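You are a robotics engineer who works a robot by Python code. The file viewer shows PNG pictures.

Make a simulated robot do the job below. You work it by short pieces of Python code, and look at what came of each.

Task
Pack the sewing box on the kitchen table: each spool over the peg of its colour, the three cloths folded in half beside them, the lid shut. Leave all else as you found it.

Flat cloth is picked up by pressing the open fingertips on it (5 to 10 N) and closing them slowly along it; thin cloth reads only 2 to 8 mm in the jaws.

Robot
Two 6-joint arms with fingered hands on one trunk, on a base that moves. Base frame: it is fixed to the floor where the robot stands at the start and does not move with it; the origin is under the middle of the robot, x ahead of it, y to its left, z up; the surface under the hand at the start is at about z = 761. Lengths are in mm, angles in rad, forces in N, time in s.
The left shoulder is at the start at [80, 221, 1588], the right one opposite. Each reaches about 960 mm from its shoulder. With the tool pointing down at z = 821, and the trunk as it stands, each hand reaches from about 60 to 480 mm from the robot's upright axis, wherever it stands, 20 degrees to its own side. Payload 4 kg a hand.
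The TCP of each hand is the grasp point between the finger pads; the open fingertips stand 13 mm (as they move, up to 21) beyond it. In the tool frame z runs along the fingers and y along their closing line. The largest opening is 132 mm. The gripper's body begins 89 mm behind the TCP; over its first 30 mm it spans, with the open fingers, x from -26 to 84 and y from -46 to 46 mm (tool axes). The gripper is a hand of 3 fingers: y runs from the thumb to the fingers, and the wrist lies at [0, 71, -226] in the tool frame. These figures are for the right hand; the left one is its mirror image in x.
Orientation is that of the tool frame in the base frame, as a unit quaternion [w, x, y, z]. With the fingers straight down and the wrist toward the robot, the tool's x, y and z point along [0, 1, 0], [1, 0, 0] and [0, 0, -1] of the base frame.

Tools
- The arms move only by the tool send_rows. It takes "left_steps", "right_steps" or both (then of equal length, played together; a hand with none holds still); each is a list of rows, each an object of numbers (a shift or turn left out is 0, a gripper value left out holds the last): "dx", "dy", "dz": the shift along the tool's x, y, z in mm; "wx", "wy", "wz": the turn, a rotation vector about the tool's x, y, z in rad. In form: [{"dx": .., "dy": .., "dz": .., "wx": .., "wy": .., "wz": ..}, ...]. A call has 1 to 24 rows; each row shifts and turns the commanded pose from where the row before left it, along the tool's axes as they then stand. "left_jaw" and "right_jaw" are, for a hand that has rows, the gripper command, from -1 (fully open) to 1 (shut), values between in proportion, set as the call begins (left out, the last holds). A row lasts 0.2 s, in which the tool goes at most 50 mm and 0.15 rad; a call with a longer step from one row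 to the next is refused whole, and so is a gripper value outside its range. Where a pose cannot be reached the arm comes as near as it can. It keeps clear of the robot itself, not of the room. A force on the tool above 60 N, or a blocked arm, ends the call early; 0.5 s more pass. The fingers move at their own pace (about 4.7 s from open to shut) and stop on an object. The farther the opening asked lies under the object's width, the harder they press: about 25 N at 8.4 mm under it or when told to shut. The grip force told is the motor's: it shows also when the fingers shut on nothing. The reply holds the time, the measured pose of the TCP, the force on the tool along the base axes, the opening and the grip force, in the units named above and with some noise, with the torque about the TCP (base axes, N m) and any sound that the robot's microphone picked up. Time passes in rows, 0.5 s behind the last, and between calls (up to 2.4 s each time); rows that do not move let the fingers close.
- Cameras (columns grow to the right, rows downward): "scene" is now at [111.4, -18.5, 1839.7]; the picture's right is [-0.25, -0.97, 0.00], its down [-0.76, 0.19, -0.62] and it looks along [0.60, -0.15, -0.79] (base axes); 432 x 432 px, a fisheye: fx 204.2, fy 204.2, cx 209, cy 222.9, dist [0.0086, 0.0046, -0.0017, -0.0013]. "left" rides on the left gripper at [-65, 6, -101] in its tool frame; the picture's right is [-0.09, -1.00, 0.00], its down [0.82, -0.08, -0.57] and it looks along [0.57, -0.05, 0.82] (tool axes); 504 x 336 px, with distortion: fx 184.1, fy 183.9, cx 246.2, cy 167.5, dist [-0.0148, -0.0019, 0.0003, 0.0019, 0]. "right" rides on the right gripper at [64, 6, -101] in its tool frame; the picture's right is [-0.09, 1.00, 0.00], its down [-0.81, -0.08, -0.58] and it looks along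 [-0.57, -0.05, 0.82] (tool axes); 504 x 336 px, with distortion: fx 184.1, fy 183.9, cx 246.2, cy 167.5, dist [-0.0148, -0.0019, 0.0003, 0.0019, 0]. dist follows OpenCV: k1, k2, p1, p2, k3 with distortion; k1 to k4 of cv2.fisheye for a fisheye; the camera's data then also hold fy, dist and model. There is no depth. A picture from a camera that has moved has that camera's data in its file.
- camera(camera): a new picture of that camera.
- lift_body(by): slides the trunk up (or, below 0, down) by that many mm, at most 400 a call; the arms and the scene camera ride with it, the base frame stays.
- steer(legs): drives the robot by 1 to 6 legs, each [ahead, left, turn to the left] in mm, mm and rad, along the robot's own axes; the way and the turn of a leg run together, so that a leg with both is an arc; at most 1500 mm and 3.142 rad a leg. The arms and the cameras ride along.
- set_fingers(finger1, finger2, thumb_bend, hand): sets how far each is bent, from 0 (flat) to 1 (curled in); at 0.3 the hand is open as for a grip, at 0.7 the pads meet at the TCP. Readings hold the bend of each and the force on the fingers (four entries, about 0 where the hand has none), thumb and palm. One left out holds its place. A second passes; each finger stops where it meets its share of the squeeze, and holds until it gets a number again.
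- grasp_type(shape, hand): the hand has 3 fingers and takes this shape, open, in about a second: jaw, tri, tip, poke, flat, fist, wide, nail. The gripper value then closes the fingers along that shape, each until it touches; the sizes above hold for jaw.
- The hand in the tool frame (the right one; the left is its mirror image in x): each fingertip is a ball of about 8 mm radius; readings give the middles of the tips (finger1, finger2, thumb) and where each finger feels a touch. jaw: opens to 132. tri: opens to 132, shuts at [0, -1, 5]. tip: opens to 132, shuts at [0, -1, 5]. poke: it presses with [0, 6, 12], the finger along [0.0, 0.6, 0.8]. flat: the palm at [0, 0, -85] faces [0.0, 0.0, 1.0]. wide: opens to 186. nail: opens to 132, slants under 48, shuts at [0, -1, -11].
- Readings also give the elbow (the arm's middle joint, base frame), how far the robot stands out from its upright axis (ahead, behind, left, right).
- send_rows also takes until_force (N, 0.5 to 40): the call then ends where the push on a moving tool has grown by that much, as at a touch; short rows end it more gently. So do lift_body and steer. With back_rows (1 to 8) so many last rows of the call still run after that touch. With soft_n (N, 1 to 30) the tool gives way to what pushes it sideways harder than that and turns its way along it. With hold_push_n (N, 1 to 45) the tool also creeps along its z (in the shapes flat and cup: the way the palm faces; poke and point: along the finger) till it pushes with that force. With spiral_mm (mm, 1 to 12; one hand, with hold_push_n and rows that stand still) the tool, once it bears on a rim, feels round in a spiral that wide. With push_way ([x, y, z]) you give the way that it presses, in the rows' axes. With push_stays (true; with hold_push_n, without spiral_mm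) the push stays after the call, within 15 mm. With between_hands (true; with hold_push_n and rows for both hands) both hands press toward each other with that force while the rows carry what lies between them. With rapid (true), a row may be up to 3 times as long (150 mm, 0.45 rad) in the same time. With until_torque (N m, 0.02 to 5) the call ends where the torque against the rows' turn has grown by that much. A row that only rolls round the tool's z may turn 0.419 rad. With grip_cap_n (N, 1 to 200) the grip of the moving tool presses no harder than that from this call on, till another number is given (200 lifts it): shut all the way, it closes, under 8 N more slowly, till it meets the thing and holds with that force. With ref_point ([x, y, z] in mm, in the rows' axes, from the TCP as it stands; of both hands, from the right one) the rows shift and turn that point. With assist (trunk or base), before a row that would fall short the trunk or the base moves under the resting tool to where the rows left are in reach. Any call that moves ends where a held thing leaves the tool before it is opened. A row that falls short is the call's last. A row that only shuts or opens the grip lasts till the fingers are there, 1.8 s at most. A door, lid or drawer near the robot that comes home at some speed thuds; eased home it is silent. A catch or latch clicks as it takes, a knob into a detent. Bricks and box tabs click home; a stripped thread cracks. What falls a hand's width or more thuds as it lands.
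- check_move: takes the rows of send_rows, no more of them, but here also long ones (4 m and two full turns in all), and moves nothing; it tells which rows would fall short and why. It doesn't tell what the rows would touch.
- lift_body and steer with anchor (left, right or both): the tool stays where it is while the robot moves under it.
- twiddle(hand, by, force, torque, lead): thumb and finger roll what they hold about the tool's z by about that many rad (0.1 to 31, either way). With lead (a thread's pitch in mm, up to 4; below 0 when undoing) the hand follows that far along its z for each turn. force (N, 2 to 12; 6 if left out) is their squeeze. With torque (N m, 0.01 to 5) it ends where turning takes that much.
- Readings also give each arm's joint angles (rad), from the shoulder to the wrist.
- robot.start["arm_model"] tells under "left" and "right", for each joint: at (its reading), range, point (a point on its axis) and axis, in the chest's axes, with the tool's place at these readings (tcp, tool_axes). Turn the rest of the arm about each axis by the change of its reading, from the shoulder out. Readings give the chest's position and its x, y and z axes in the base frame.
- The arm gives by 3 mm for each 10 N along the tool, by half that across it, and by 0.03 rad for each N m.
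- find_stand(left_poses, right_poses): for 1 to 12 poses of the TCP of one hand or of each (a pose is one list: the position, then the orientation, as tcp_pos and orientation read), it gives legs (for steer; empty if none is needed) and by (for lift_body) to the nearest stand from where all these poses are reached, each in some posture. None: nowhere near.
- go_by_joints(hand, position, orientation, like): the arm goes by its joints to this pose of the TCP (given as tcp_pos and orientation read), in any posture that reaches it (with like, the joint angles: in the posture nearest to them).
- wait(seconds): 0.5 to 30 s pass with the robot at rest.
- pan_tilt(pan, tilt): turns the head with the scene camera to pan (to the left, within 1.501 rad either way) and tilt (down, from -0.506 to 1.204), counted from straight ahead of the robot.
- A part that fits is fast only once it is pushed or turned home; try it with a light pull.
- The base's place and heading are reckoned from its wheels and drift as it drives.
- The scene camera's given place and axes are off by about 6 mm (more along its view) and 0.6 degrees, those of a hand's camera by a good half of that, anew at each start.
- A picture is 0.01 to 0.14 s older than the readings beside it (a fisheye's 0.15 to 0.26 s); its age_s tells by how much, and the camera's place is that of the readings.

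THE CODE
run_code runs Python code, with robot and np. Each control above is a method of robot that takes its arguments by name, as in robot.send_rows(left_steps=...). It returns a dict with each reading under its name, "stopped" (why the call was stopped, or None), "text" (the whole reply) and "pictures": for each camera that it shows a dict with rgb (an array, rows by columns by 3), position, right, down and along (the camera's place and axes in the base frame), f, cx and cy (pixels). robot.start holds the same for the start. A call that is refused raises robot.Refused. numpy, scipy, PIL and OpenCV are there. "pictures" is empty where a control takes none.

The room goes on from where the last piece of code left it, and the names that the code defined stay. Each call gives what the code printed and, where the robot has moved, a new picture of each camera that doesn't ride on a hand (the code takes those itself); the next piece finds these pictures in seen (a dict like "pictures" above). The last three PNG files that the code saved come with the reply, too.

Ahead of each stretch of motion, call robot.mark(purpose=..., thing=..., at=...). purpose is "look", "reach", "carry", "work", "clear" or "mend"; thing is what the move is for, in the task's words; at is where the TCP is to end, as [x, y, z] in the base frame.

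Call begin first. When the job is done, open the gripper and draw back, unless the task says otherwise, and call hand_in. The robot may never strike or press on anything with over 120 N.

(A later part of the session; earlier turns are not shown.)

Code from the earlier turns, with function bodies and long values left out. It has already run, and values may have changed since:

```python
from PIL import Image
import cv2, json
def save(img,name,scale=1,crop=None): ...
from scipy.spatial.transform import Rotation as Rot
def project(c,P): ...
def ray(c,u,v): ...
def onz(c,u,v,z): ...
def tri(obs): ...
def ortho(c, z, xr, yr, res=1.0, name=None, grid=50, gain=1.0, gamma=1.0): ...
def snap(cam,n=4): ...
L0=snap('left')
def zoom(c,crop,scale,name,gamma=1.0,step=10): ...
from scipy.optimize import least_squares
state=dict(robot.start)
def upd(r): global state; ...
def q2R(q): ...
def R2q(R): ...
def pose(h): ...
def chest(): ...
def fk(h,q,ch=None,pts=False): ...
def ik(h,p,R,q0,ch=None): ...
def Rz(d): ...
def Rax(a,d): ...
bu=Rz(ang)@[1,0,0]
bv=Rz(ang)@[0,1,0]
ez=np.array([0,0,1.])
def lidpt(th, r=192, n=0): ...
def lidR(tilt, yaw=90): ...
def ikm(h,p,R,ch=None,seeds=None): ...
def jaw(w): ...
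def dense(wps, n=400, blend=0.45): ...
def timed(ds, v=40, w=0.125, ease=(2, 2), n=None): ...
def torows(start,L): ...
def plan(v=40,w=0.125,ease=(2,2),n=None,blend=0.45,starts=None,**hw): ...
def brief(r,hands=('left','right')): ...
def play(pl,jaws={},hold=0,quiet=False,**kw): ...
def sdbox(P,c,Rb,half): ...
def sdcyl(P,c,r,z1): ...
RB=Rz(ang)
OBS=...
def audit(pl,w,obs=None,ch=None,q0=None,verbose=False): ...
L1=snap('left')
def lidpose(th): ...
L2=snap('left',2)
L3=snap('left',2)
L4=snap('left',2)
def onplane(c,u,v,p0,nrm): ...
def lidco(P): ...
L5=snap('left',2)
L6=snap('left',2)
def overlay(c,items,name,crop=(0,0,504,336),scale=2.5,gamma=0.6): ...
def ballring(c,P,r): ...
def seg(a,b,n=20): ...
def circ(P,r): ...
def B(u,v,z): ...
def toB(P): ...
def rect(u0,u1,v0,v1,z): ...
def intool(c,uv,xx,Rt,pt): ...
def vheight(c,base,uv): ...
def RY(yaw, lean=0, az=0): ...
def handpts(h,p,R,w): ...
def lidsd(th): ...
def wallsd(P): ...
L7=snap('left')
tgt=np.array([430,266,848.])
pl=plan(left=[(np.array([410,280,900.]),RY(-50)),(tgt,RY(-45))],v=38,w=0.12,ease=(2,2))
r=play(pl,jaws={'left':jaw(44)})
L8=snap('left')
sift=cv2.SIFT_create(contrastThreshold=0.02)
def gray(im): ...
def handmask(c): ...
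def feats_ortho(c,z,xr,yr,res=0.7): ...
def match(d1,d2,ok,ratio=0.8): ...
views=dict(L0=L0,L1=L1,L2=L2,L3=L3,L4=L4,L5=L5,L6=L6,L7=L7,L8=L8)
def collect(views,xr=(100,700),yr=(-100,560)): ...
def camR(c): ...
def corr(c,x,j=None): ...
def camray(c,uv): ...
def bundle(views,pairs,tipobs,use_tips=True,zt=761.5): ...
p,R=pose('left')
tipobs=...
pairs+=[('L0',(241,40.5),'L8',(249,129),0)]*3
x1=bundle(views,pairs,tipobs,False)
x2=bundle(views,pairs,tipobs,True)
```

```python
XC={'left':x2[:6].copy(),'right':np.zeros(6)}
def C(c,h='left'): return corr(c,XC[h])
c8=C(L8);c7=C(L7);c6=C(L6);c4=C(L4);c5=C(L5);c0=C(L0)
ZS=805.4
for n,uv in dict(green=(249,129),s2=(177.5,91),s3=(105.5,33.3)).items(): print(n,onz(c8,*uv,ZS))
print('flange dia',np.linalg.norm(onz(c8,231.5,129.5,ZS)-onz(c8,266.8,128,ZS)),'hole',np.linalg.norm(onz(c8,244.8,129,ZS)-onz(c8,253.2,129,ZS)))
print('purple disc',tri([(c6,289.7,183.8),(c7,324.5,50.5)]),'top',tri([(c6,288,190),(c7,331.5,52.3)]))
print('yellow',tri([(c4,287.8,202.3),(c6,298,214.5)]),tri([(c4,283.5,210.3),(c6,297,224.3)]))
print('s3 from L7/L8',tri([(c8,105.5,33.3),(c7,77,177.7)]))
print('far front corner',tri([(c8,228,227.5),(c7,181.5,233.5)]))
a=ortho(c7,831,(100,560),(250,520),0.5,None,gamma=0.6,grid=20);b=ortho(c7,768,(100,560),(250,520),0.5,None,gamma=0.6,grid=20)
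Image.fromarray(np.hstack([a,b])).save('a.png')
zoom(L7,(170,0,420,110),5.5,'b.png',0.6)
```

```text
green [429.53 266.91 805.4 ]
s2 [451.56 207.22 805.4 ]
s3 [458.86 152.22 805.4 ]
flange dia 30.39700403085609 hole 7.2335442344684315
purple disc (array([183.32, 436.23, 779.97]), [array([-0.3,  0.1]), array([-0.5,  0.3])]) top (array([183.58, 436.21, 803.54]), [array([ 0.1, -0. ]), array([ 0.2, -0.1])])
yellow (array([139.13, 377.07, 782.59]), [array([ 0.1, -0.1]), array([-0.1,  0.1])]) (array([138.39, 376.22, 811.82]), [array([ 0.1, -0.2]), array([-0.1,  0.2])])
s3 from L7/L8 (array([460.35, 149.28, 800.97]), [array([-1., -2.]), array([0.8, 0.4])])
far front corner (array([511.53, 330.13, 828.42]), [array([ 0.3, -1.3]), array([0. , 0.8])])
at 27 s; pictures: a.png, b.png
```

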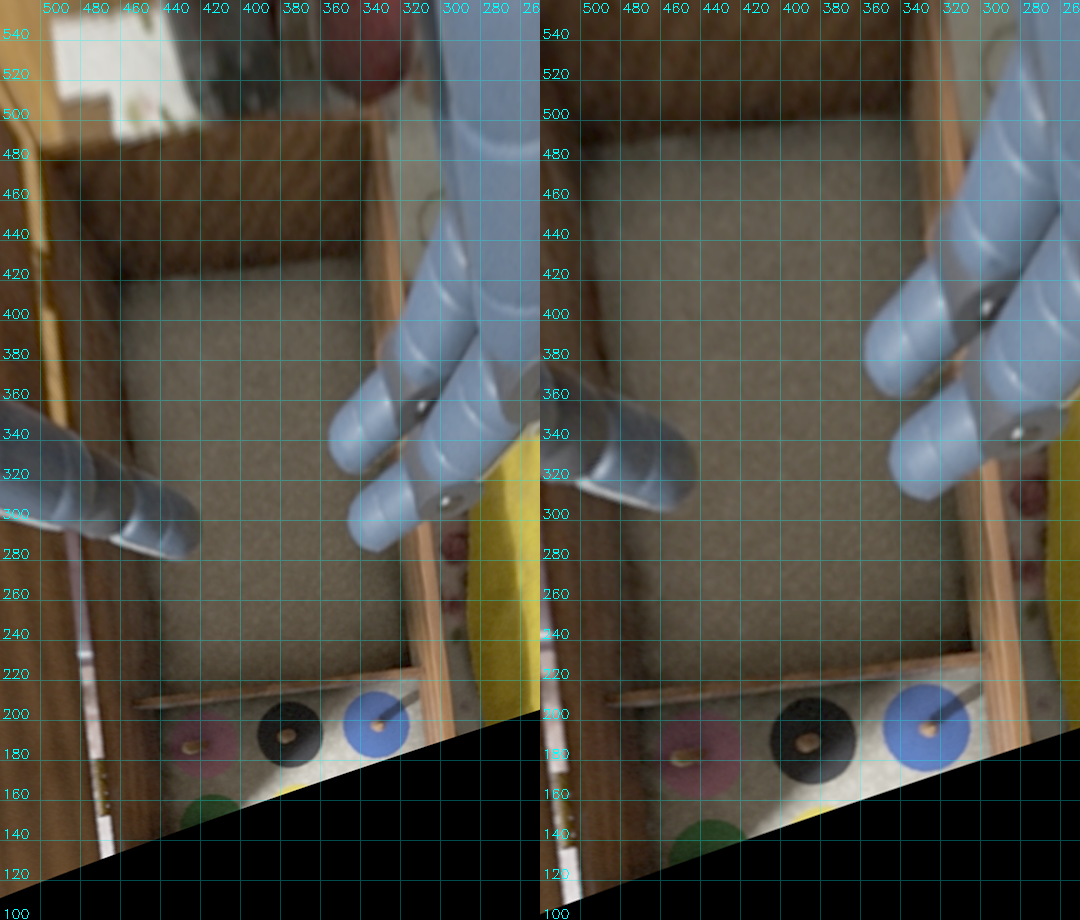

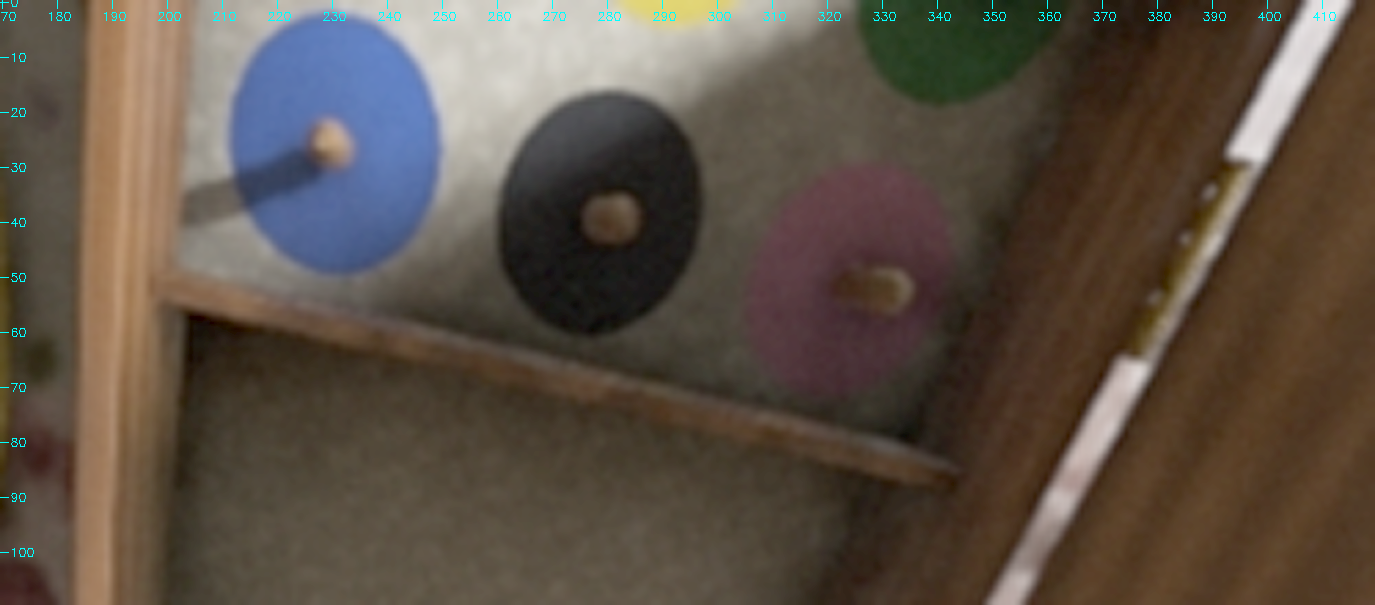

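```python
for n,c,uv in [('blue',c7,(230.3,26.7)),('black',c7,(278.3,39)),('purple',c7,(324.3,51)),('green',c6,(276.2,201.3)),('yellow',c6,(298,214.5)),('red',c6,(319.5,228.5)),('green',c4,(264.8,188)),('yellow',c4,(287.8,202.3)),('red',c4,(310.5,217.5))]:
    P=onz(c,*uv,780);print(n,P,toB(P))
print('rim lines')
for z in (826,829,832):
    print(z,'front outer L7',toB(onz(c7,185.3,0,z)),toB(onz(c7,182.7,110,z)),'L8',toB(onz(c8,504,24,z)),toB(onz(c8,330,152,z)),'L6',toB(onz(c6,504,127,z)))
    print('   near end outer L4',toB(onz(c4,275,222.5,z)),'inner',toB(onz(c4,276.5,220.3,z)),'L6',toB(onz(c6,290,238.7,z)),'far end L7',toB(onz(c7,230,239.5,z)),'L8',toB(onz(c8,280,258,z)))
print('divider',[toB(onz(c7,*uv,z)) for z in (800,) for uv in((199,52),(343,86))])
print('tab',tri([(c0,350.5,86),(C(L1),244,104.7)]),tri([(c0,414.5,84.8),(C(L1),235,159.3)]))
print('yellow corner',tri([(c0,287.3,48.5),(C(L1),358.5,68.3),(c8,287.3,84.3)]))
```

```text
blue [196.53 327.73 780.  ] [-121.09   38.38  780.  ]
black [190.07 381.68 780.  ] [-120.94   92.72  780.  ]
purple [183.39 436.61 780.  ] [-120.9   148.06  780.  ]
green [130.63 429.08 780.  ] [-174.18  147.    780.  ]
yellow [137.81 375.99 780.  ] [-173.51   93.43  780.  ]
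red [142.8 322.5 780. ] [-175.05   39.73  780.  ]
green [127.77 432.62 780.  ] [-176.6   150.85  780.  ]
yellow [136.92 376.69 780.  ] [-174.3    94.23  780.  ]
red [143.23 323.84 780.  ] [-174.47   41.    780.  ]
rim lines
826 front outer L7 [-129.99    2.21  826.  ] [-35.41   1.87 826.  ] L8 [-48.41   5.24 826.  ] [ 66.77   4.63 826.  ] L6 [110.03   6.57 826.  ]
   near end outer L4 [-199.37   94.22  826.  ] inner [-192.41   94.27  826.  ] L6 [-201.46   89.5   826.  ] far end L7 [192.81  90.63 826.  ] L8 [198.57  93.96 826.  ]
829 front outer L7 [-129.73    3.03  829.  ] [-36.55   2.69 829.  ] L8 [-45.94   2.92 829.  ] [ 66.55   2.33 829.  ] L6 [109.47   8.83 829.  ]
   near end outer L4 [-196.63   94.35  829.  ] inner [-189.74   94.4   829.  ] L6 [-198.7    90.87  829.  ] far end L7 [188.31  90.15 829.  ] L8 [195.28  89.58 829.  ]
832 front outer L7 [-129.47    3.85  832.  ] [-37.68   3.52 832.  ] L8 [-43.47   0.61 832.  ] [ 66.34   0.03 832.  ] L6 [108.91  11.09 832.  ]
   near end outer L4 [-193.88   94.49  832.  ] inner [-187.07   94.54  832.  ] L6 [-195.93   92.23  832.  ] far end L7 [183.82  89.67 832.  ] L8 [191.99  85.19 832.  ]
divider [array([-92.29,  10.75, 800.  ]), array([-92.31, 177.43, 800.  ])]
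tab (array([343.25, 288.54, 835.02]), [array([-0.4,  0. ]), array([-0.2,  0.3])]) (array([294.3 , 283.15, 834.76]), [array([-0.8,  0.1]), array([-0.3,  0.4])])
yellow corner (array([383.3 , 269.4 , 764.66]), [array([ 0.2, -0.3]), array([0.3, 0.1]), array([0.2, 0.5])])
at 27 s; pictures: none, as the robot has not moved
```

```python
p,R=pose('left')
for n,uv,xx in [('thumb knuckle',(371,198),-10),('thumb outer knuckle',(395,206),-10),('f j2',(168.5,128.5),-20),('f j2 outer',(155,130),-20),('f j1',(121,159),-22),('f j1 outer',(97,163),-22)]:
    print(n,intool(c8,uv,xx,R,p))
print('tab open',toB(onplane(c6,254,148,B(21,0,0),bu)),toB(onplane(c6,221,211,B(-28,0,0),bu)))
for z in (829,833): print('hinge gap',toB(onz(c7,406,8,z)),toB(onz(c7,366,82,z)),toB(onz(c7,326,158,z)),toB(onz(c8,440,233,z)))
def wallsd(P):
    return np.min([sdbox(P,B(-2.5,6,795),RB,np.array([196.5,3,33])),sdbox(P,B(-2.5,180,795),RB,np.array([196.5,3,33])),sdbox(P,B(-196,93,795),RB,np.array([3,90,33])),sdbox(P,B(191,93,795),RB,np.array([3,90,33])),sdbox(P,B(-92,93,785),RB,np.array([2,90,17]))],0)
hinge2=B(-2.5,183,829)
def lidsd(th):
    t=np.radians(th);er=-bv*np.cos(t)+ez*np.sin(t);en=bv*np.sin(t)+ez*np.cos(t);Rl=np.array([bu,er,en]).T
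    return lambda P:np.minimum(sdbox(P,hinge2+er*90+en*3,Rl,np.array([196.5,90,3])),sdbox(P,hinge2+er*191+en*3,Rl,np.array([25,11,3])))
OBS['walls']=wallsd;OBS['lid']=lidsd(104);OBS['spools']=lambda P:sdbox(P,np.array([452,125,784]),Rz(6),np.array([30,165,22]))
PEG={'blue':B(-121,38.6,780),'black':B(-121,93,780),'purple':B(-121,147.7,780),'red':B(-174.5,39,780),'yellow':B(-174.5,93,780),'green':B(-174.5,147.7,780)}
for n,P in PEG.items():
    out=[]
    for yaw in (-128,-98,-83,-73,-66,-58,-50,-42,-30,-15,0):
        R=RY(yaw);zz=815
        while zz<850:
            pp=np.r_[P[:2],zz]-R[:,1]*1.8
            Q,r=handpts('left',pp,R,30)
            if (wallsd(Q)-r).min()>0.7:break
            zz+=1
        out.append('%d:%d(%d)'%(yaw,zz,min(99,(OBS['lid'](Q)-r).min())))
    print(n,' '.join(out))
```

```text
thumb knuckle [-10.   -54.34 -46.67]
thumb outer knuckle [-10.   -62.72 -50.77]
f j2 [-20.    43.82 -13.13]
f j2 outer [-20.    49.74 -16.26]
f j1 [-22.    49.2  -47.79]
f j1 outer [-22.    55.81 -51.39]
tab open [  21.    223.98 1027.99] [ -28.    222.99 1025.84]
hinge gap [-163.16  184.36  829.  ] [-103.24  183.3   829.  ] [-10.9  183.76 829.  ] [ 40.65 182.34 829.  ]
hinge gap [-162.15  181.84  833.  ] [-103.43  180.8   833.  ] [-12.92 181.25 833.  ] [ 41.18 173.55 833.  ]
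blue -128:840(99) -98:840(92) -83:836(90) -73:839(91) -66:840(93) -58:840(95) -50:840(99) -42:840(99) -30:838(99) -15:827(99) 0:815(99)
black -128:815(43) -98:815(34) -83:815(32) -73:815(33) -66:815(34) -58:815(37) -50:815(40) -42:815(44) -30:816(52) -15:816(64) 0:815(73)
purple -128:826(-6) -98:839(-13) -83:840(-13) -73:840(-13) -66:839(-12) -58:838(-10) -50:834(-7) -42:826(-5) -30:821(0) -15:816(11) 0:815(18)
red -128:842(99) -98:842(92) -83:839(90) -73:839(91) -66:840(92) -58:840(95) -50:840(99) -42:841(99) -30:841(99) -15:841(99) 0:841(99)
yellow -128:842(53) -98:842(40) -83:839(38) -73:815(33) -66:822(36) -58:836(42) -50:840(46) -42:841(51) -30:841(60) -15:841(71) 0:841(72)
green -128:842(0) -98:842(-12) -83:840(-13) -73:840(-13) -66:839(-12) -58:838(-10) -50:840(-4) -42:841(2) -30:841(11) -15:841(19) 0:841(18)
at 27 s; pictures: none, as the robot has not moved
```

```python
ims=[]
for c,crop,names in[(c6,(285,200,335,250),('yellow','red')),(c4,(275,188,325,238),('yellow','red')),(c7,(300,25,350,75),('purple',))]:
    it=[]
    for n in names:
        uvb={'yellow':(298,214.5),'red':(319.5,228.5)}[n] if c is c6 else ({'yellow':(287.8,202.3),'red':(310.5,217.5)}[n] if c is c4 else (324.3,51))
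        P=onz(c,*uvb,780)
        it+=[(circ(P,20.5),(0,255,255)),(ballring(c,P+ez*27,2.8),(0,255,0))]
    ims.append(overlay(c,it,None,crop,10,0.55))
Image.fromarray(np.hstack(ims)).save('a.png')
Image.fromarray(np.hstack([zoom(c6,(285,200,335,250),10,None,0.55),zoom(c4,(275,188,325,238),10,None,0.55),zoom(c7,(300,25,350,75),10,None,0.55)])).save('b.png')
P=np.array([458.86,152.22,805.4])
overlay(c8,[(circ(P,15.2),(0,255,0)),(circ(P-ez*40,15.2),(0,255,0)),(circ(P-ez*37,13.8),(255,255,0))],'c.png',(70,0,220,120),8,0.7)
```

```text
at 27 s; pictures: a.png, b.png, c.png
```

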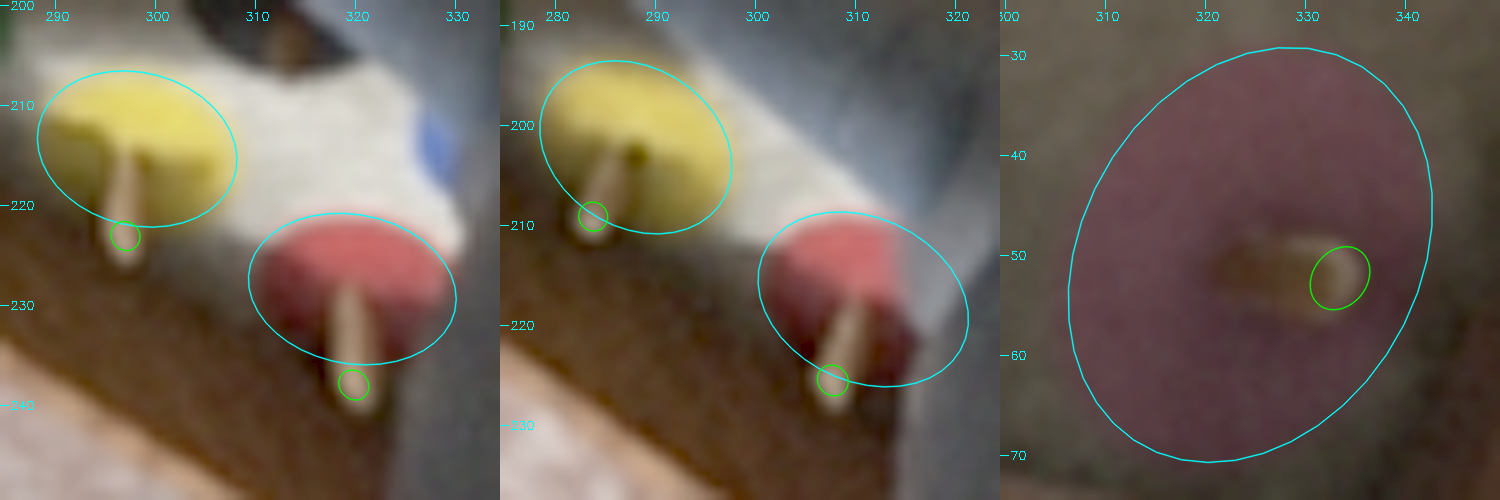

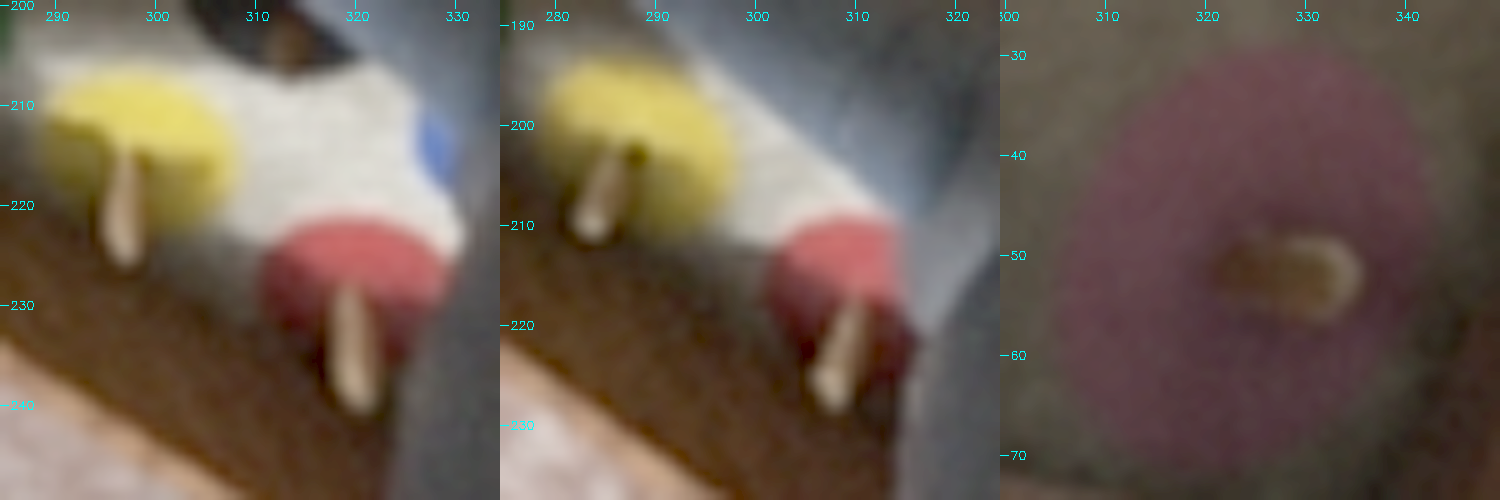

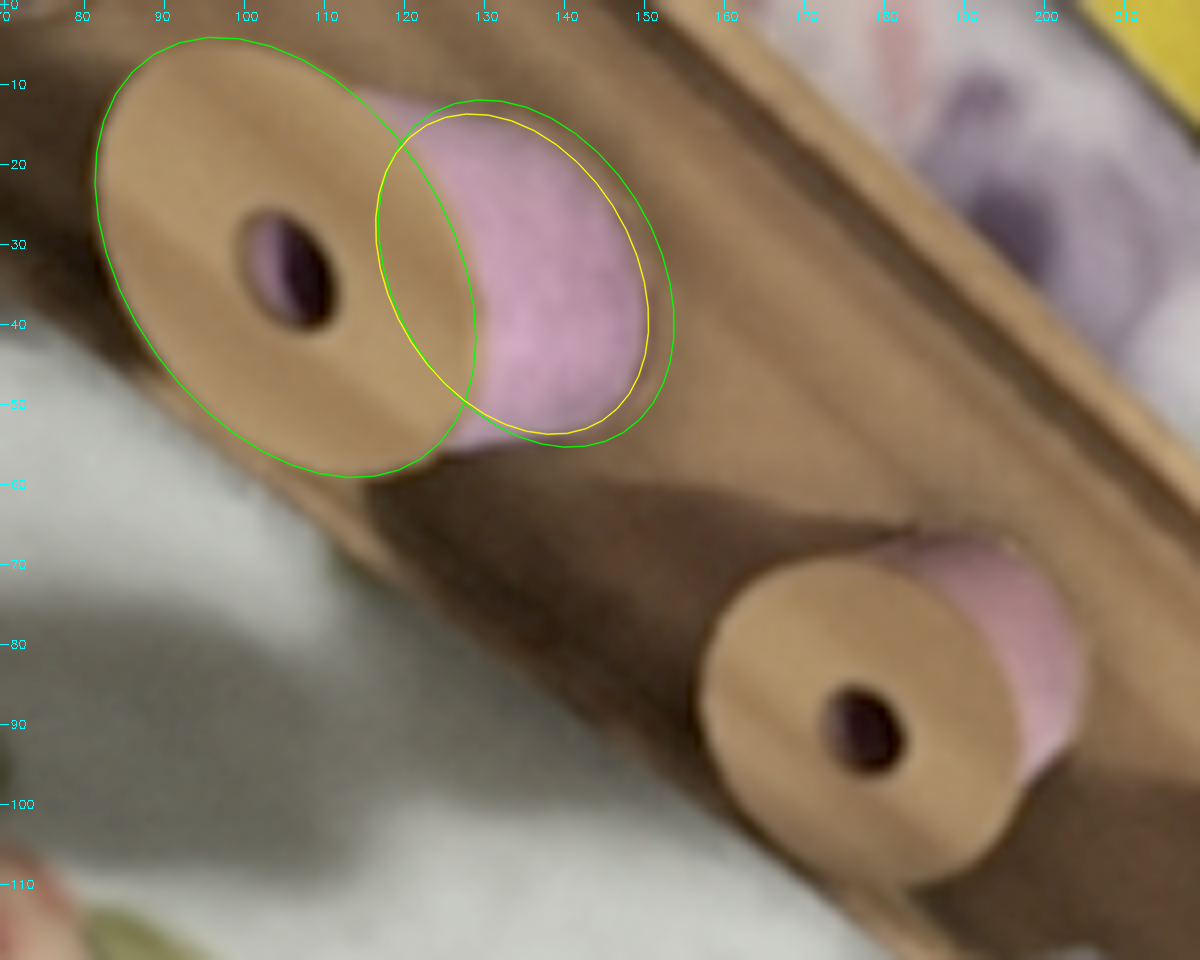

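```python
OBS['lid']=lidsd(101)
def grasp_spool(xy,R,name,zg=804.2):
    g=np.r_[xy,zg]-R[:,1]*1.3
    robot.mark(purpose='reach',thing=name+' spool',at=[float(x) for x in g])
    r=play(plan(left=[(g,R)],v=16,ease=(1,2)),quiet=True)
    p,RR=pose('left');print('at',p-g,r['stopped'])
    r=upd(robot.send_rows(left_steps=[dict(dx=0.)],left_jaw=1.0,grip_cap_n=10))
    brief(r,['left']);print(state['left_fingertips'])
    return r
r=grasp_spool((429.55,266.9),RY(-45),'green')
L9=snap('left',2)
zoom(L9,(160,80,340,220),7,'a.png',0.6)
```

```text
at [-0.23 -0.22 -0.4 ] None
t 29.9 stopped: None
  left p [428.6, 267.6, 803.7] F [0.5, 0.1, 0.4] T [-0.02, 0.09, 0.02] w 22.3 grip 10.1 ff [4.5, 4.3, 0.0, 0.1, 8.5, 0.0] q [-0.007, 0.208, 0.0, 0.862, -0.464, -1.604, -0.661]
  TEXT: ["left joints allow a turn about the tool's z of: [2.094, -3.84]"]
[[-11.9, 16.9, 5.1], [11.9, 16.7, 4.9], [0.4, -20.7, 3.1]]
at 30 s; pictures: scene, a.png
```

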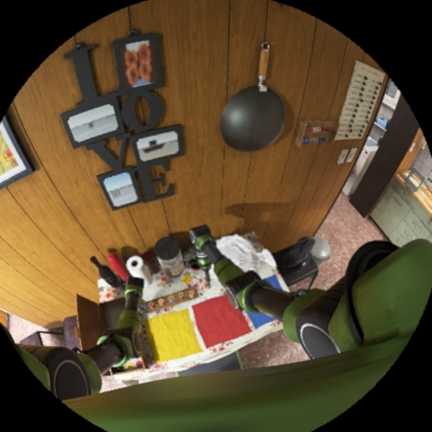

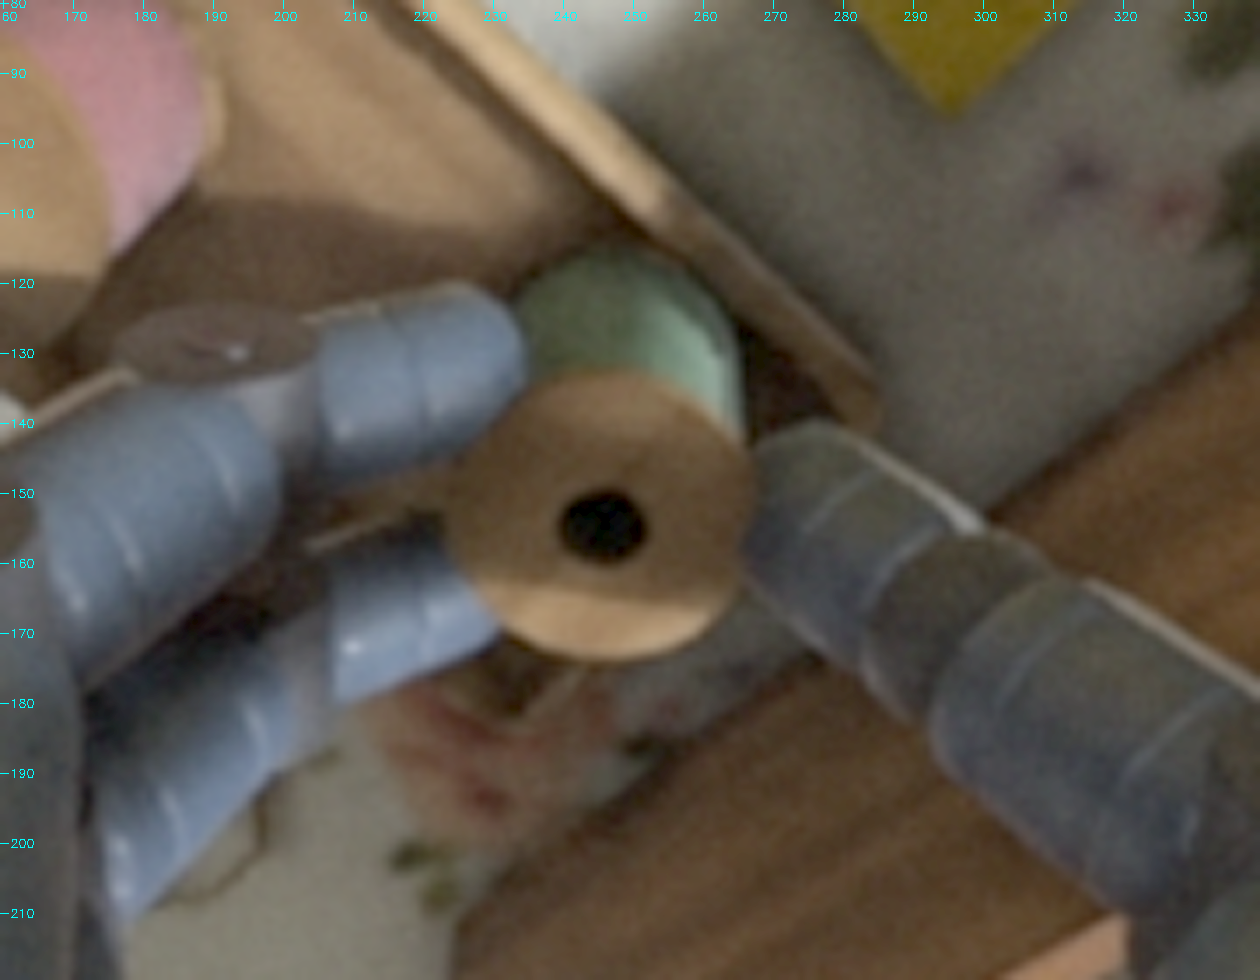

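```python
p,R=pose('left')
v1=B(-140,122,876)
pl=plan(left=[(p+ez*78+np.array([-5,0,0]),R),(B(20,60,890),RY(-43)),(v1,RY(-38))],v=40,ease=(2,2),blend=0.35)
def spoolclear(pl):
    out=[]
    for p,R in pl[1]['left']:
        Q=np.array([p+R@np.array([15*np.cos(a),15*np.sin(a),z]) for a in np.arange(8)*np.pi/4 for z in (39,20)])
        out.append(int(wallsd(Q).min()))
    return out
audit(pl,22);print(spoolclear(pl))
robot.mark(purpose='carry',thing='green spool',at=[float(x) for x in PEG['green'][:2]]+[841.])
r=play(pl)
L10=snap('left')
zoom(L10,(130,0,430,230),4.6,'a.png',0.6)
```

```text
left rows 12 margin 0.17 err 0.0 dq 0.19 end q [ 0.79 -0.41  0.    1.72 -0.7  -1.44 -1.31] {'table': (42, 0, 0), 'spools': (-3, 0, 0), 'lid': (33, 11, 13), 'walls': (17, 0, 12)}
[37, 37, 30, 17, 19, 29, 47, 58, 41, 38, 40, 39]
t 32.8 stopped: None
  left p [167.8, 408.1, 875.6] F [0.6, -0.4, 0.1] T [0.06, 0.09, 0.01] w 22.3 grip 9.8 ff [4.7, 4.5, 0.1, 0.0, 8.8, 0.1] q [0.794, -0.421, 0.0, 1.721, -0.698, -1.433, -1.307]
  TEXT: ["left joints allow a turn about the tool's z of: [0.0, -1.396]"]
  err left [ 0.2  -0.32 -0.4 ] [ 0.05 -0.1  -0.05]
at 33 s; pictures: scene, a.png
```

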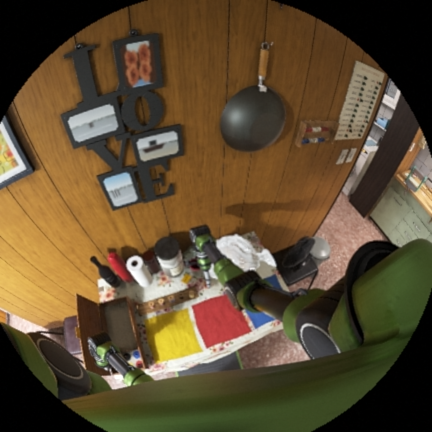

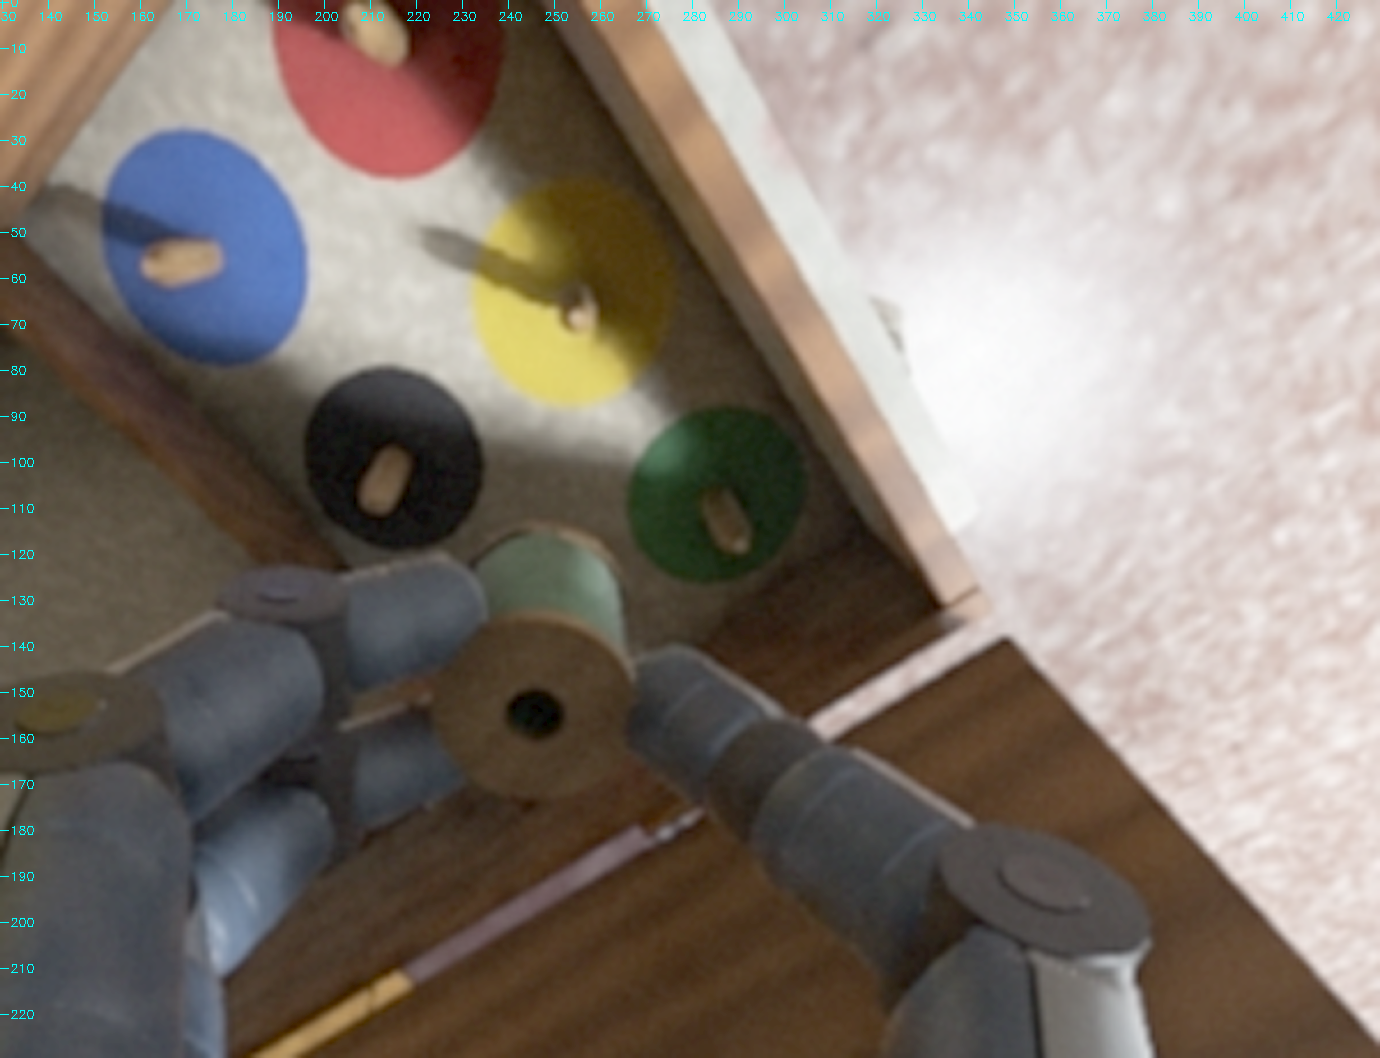

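```python
from scipy.ndimage import map_coordinates, gaussian_filter
def ring(P,r,ax,th):
    ax=np.array(ax,float)/np.linalg.norm(ax);a=np.cross(ax,[0,1,0.001]);a/=np.linalg.norm(a);b=np.cross(ax,a)
    return np.array(P)+r*(np.cos(th)[:,None]*a+np.sin(th)[:,None]*b)
def edges(c,P,r,ax=(0,0,1),span=3.0,n=72,mask=None,minstr=0.03):
    th=np.arange(n)*2*np.pi/n;uv=project(c,ring(P,r,ax,th));uv2=project(c,ring(P,r,ax,th+0.01))
    t=uv2-uv;t/=np.linalg.norm(t,axis=1)[:,None];nr=np.c_[t[:,1],-t[:,0]]
    im=gaussian_filter((c['rgb']/255.),(0.6,0.6,0));s=np.arange(-span,span+.01,0.1);out=[];H,W=im.shape[:2]
    for u,m in zip(uv,nr):
        if not(3<u[0]<W-4 and 3<u[1]<H-4) or (mask is not None and not mask(u)): continue
        q=u+s[:,None]*m
        pr=np.stack([map_coordinates(im[...,k],[q[:,1],q[:,0]],order=3) for k in range(3)],1) if False else cv2.remap(im.astype(np.float32),q[None,:,0].astype(np.float32),q[None,:,1].astype(np.float32),cv2.INTER_CUBIC)[0]
        g=np.linalg.norm(gaussian_filter(np.gradient(pr,0.1,axis=0),(4,0)),axis=1);i=g.argmax()
        if 3<i<len(s)-4 and g[i]>minstr: out.append(q[i])
    return np.array(out).reshape(-1,2)
def raysN(c,uv): return np.array([ray(c,*u) for u in uv]).reshape(-1,3)
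def circres(c,W,P,r,ax=(0,0,1)):
    ax=np.array(ax,float)/np.linalg.norm(ax);t=((P-c['position'])@ax)/(W@ax)
    return np.linalg.norm(c['position']+W*t[:,None]-P,axis=1)-r
def fitdisc(cs,P,r=None,z=None,r0=20.,mask=None,span=3.0,minstr=0.02):
    x=np.r_[P,r or r0].astype(float)
    for it in range(3):
        E=[edges(c,x[:3],x[3],span=span if it==0 else 2.0,mask=mask,minstr=minstr) for c in cs];Ws=[raysN(c,e) for c,e in zip(cs,E)]
        def f(x): return np.concatenate([circres(c,W,x[:3],x[3]) for c,W in zip(cs,Ws)]+[[0 if r is None else 30*(x[3]-r),0 if z is None else 30*(x[2]-z)]])
        s=least_squares(f,x,loss='cauchy',f_scale=0.4);x=s.x
    return x,[len(e) for e in E],round(float(np.median(np.abs(s.fun))),2)
c10=C(L10)
for n in('blue','black'): print(n,fitdisc([c10,c7],PEG[n]))
for n in PEG:
    x,k,e=fitdisc([c10],PEG[n],z=780);print(n,x,toB(x[:3]),k,e)
for n in('blue','black','purple'):
    x,k,e=fitdisc([c7],PEG[n],z=780);print('L7',n,x,toB(x[:3]),k,e)
zoom(L10,(215,95,305,185),12,'a.png',0.55)
```

```text
blue (array([196.52, 327.67, 781.87,  20.78]), [70, 64], 0.22)
black (array([190.41, 381.51, 781.77,  20.77]), [70, 72], 0.22)
blue [197.06 327.1  780.    20.96] [-120.64   37.7   780.  ] [69] 0.08
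black [190.84 381.36 780.    20.93] [-120.22   92.31  780.  ] [70] 0.11
purple [182.74 435.28 780.    19.27] [-121.71  146.82  780.  ] [24] 0.46
red [144.68 321.06 780.    21.1 ] [-173.37   38.07  780.  ] [40] 0.08
yellow [138.58 375.27 780.    20.97] [-172.83   92.62  780.  ] [46] 0.15
green [132.27 429.44 780.    20.99] [-172.51  147.15  780.  ] [65] 0.11
L7 blue [196.57 327.88 780.    20.94] [-121.03   38.54  780.  ] [65] 0.1
L7 black [190.33 381.98 780.    20.87] [-120.65   93.    780.  ] [72] 0.1
L7 purple [186.44 437.55 780.    23.86] [-117.76  148.62  780.  ] [14] 0.3
at 33 s; pictures: a.png
```

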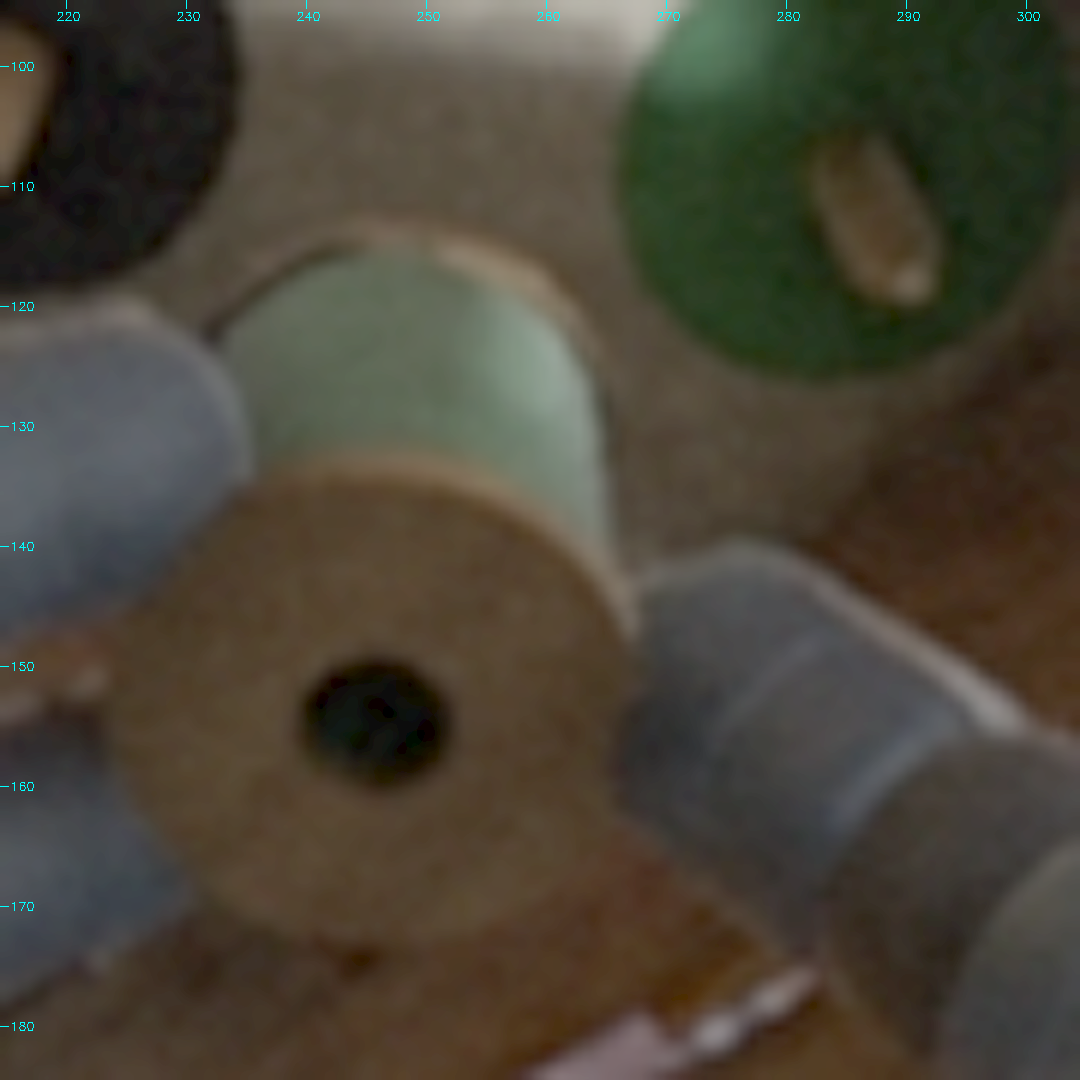

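```python
ZD=781.8
for n in PEG:
    if n=='purple': continue
    x,k,e=fitdisc([c10],PEG[n],z=ZD);PEG[n]=x[:3].copy();print(n,x,toB(x[:3]),k,e)
PEG['purple']=PEG['black']+(PEG['green']-PEG['yellow']);print(PEG['purple'],onz(c7,324.3,51,ZD))
print('tip heights',vheight(c10,PEG['green'],(290.3,118.5)),vheight(c10,PEG['blue'],(161.5,57)),vheight(c10,PEG['black'],(210.3,110)))
def toolcam(c,h='left',pR=None):
    p,R=pR or pose(h);d=dict(c);d['position']=R.T@(c['position']-p)
    for k in('right','down','along'): d[k]=R.T@c[k]
    return d
t10=toolcam(c10)
print('cam in tool',t10['position'])
print('hole',fitdisc([t10],onz(t10,246,154.7,-1.6),z=-1.6,r0=3.7,span=2))
t9=toolcam(C(L9),pR=(np.array([428.6,267.6,803.7]),RY(-45)))
print('top',fitdisc([t9],onz(t9,245.7,154.7,-1.6),r=15.2))
top=onz(t10,246,154.7,-1.6);bot=top+[0,0,40]
overlay(t10,[(circ(top,15.2),(0,255,0)),(circ(top,3.7),(0,255,0)),(circ(bot,15.2),(0,255,0)),(circ(bot-[0,0,3],14),(255,255,0))],'a.png',(215,95,305,185),12,0.55)
print(state['left_fingertips'])
```

```text
blue [196.49 327.36 781.8   20.78] [-121.18   38.02  781.8 ] [69] 0.08
black [190.32 381.13 781.8   20.75] [-120.76   92.14  781.8 ] [70] 0.1
red [144.57 321.37 781.8   20.91] [-173.43   38.39  781.8 ] [40] 0.08
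yellow [138.55 375.09 781.8   20.78] [-172.89   92.45  781.8 ] [46] 0.15
green [132.28 428.78 781.8   20.81] [-172.58  146.5   781.8 ] [65] 0.11
[184.06 434.81 781.8 ] [183.53 435.97 781.8 ]
tip heights (np.float64(812.8000069615067), 0.3) (np.float64(812.5500037743566), 0.6) (np.float64(813.8000096868878), 0.2)
cam in tool [ -62.57    5.02 -105.72]
hole (array([-0.42,  0.5 , -1.6 ,  4.28]), [72], 0.07)
top (array([ 0.43,  0.51, -0.56, 15.2 ]), [56], 0.12)
[[-11.5, 16.2, 4.7], [11.6, 15.8, 5.3], [0.4, -20.7, 3.1]]
at 33 s; pictures: a.png
```

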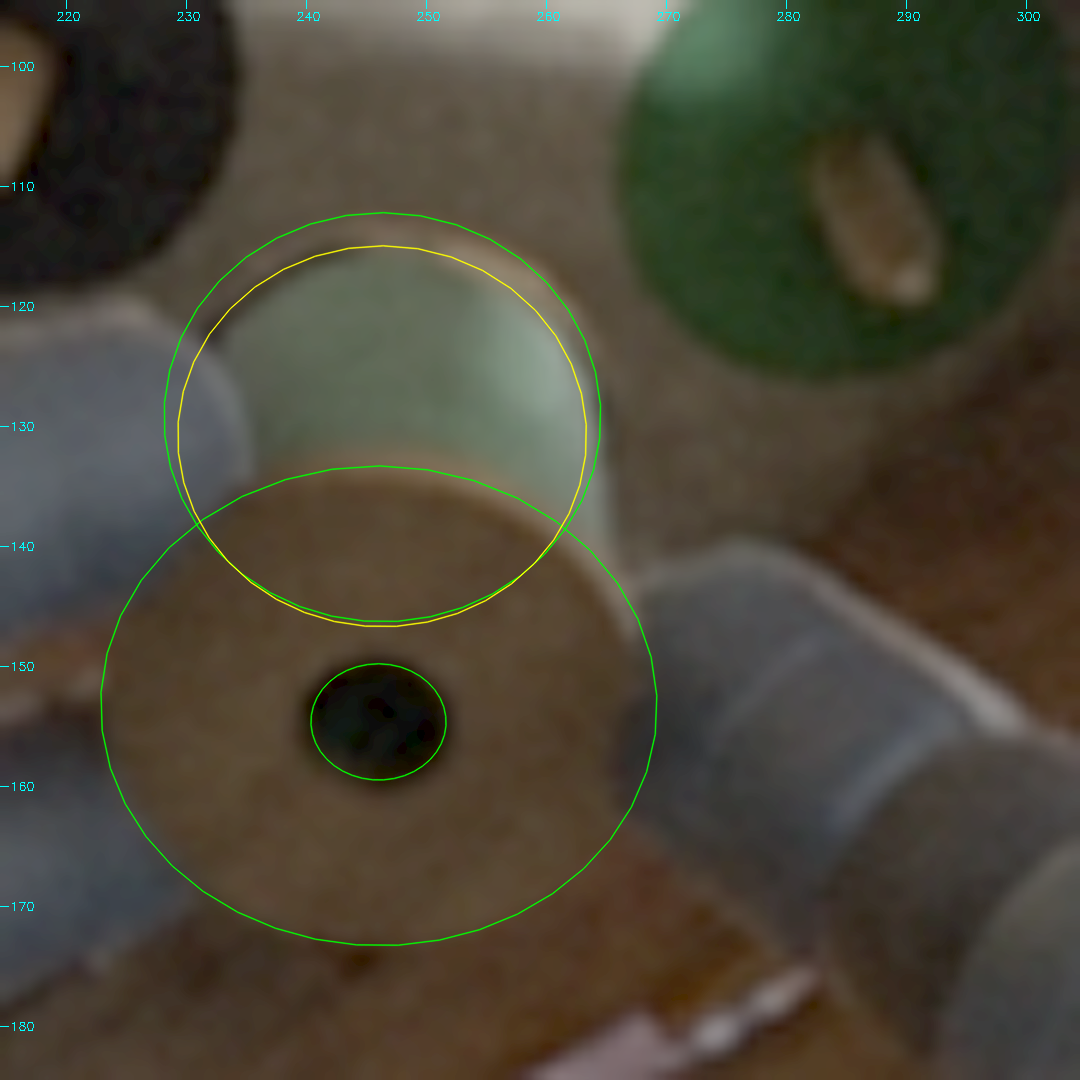

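```python
def over(name,R,z,off=(0,0.5)):
    return np.r_[PEG[name][:2],z]-R@np.array([off[0],off[1],0])
R=RY(-33)
pl=plan(left=[(over('green',R,872),R),(over('green',R,858),R)],v=22,ease=(1,2),blend=0.4)
audit(pl,22);print(spoolclear(pl))
audit(plan(left=[(over('green',R,841),R)],v=22),31)
r=play(pl)
L11=snap('left');c11=C(L11)
P=PEG['green']
overlay(c11,[(circ(PEG[n],20.8),(0,255,0)) for n in PEG],'a.png',(130,0,360,200),5.5,0.55)
print(fitdisc([c11],PEG['yellow'],z=ZD,r=20.8),PEG['yellow'])
```

```text
left rows 4 margin 0.59 err 0.0 dq 0.10 end q [ 0.99 -0.39  0.    1.65 -0.72 -1.33 -1.36] {'lid': (11, 3, 13), 'walls': (19, 3, 10)}
[30, 14, 5, 5]
left rows 5 margin 0.58 err 0.0 dq 0.07 end q [ 0.99 -0.37  0.    1.58 -0.73 -1.3  -1.32] {'lid': (8, 4, 13), 'walls': (1, 4, 10)}
t 34.2 stopped: None
  left p [130.8, 430.1, 858.0] F [-0.2, 0.3, 0.7] T [-0.04, -0.06, 0.01] w 22.3 grip 10.2 ff [4.7, 4.5, 0.1, 0.1, 8.8, 0.1] q [1.007, -0.401, 0.0, 1.653, -0.723, -1.316, -1.375]
  TEXT: ["left joints allow a turn about the tool's z of: [1.047, -4.887]"]
  err left [-1.06  1.05  0.  ] [-0.15 -0.21 -0.18]
(array([138.55, 374.76, 781.8 ,  20.8 ]), [45], 0.24) [138.55 375.09 781.8 ]
at 34 s; pictures: scene, a.png
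```

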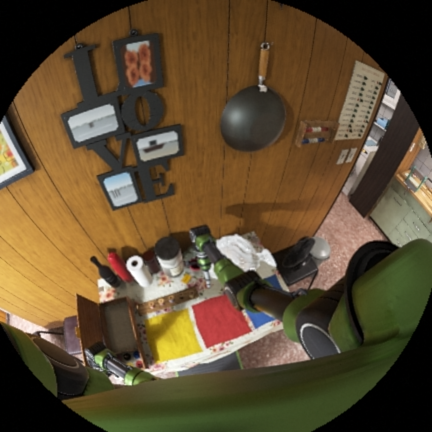

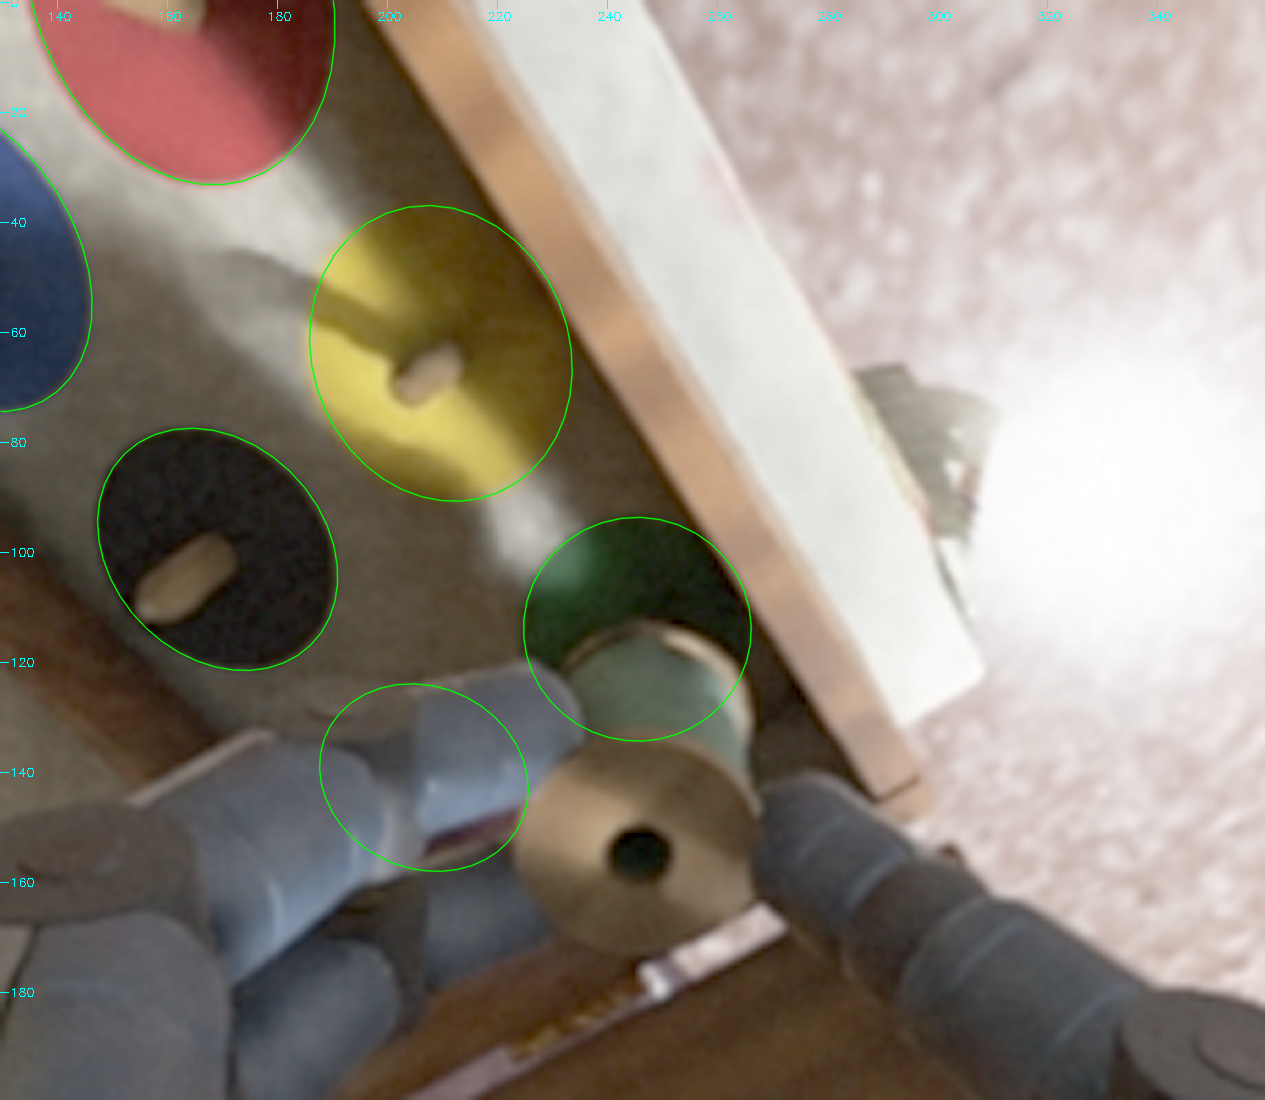

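```python
print(toolcam(c11)['position'])
R=RY(-33)
pl=plan(left=[(over('green',R,855),R),(over('green',R,841.5),R)],v=4,ease=(0,0),blend=0.2)
r=play(pl,until_force=4)
L12=snap('left',2)
zoom(L12,(160,40,330,200),6.5,'a.png',0.55)
```

```text
[ -62.34    5.38 -105.78]
t 35.7 stopped: None
  left p [132.0, 428.7, 841.6] F [0.4, -0.2, 0.6] T [0.03, 0.05, 0.01] w 22.3 grip 10.5 ff [4.7, 4.5, 0.0, 0.0, 8.8, 0.0] q [0.998, -0.38, 0.0, 1.587, -0.728, -1.295, -1.33]
  TEXT: ["left joints allow a turn about the tool's z of: [1.047, -4.712]"]
  err left [ 0.14 -0.35  0.1 ] [-0.1  -0.05  0.23]
at 36 s; pictures: scene, a.png
```

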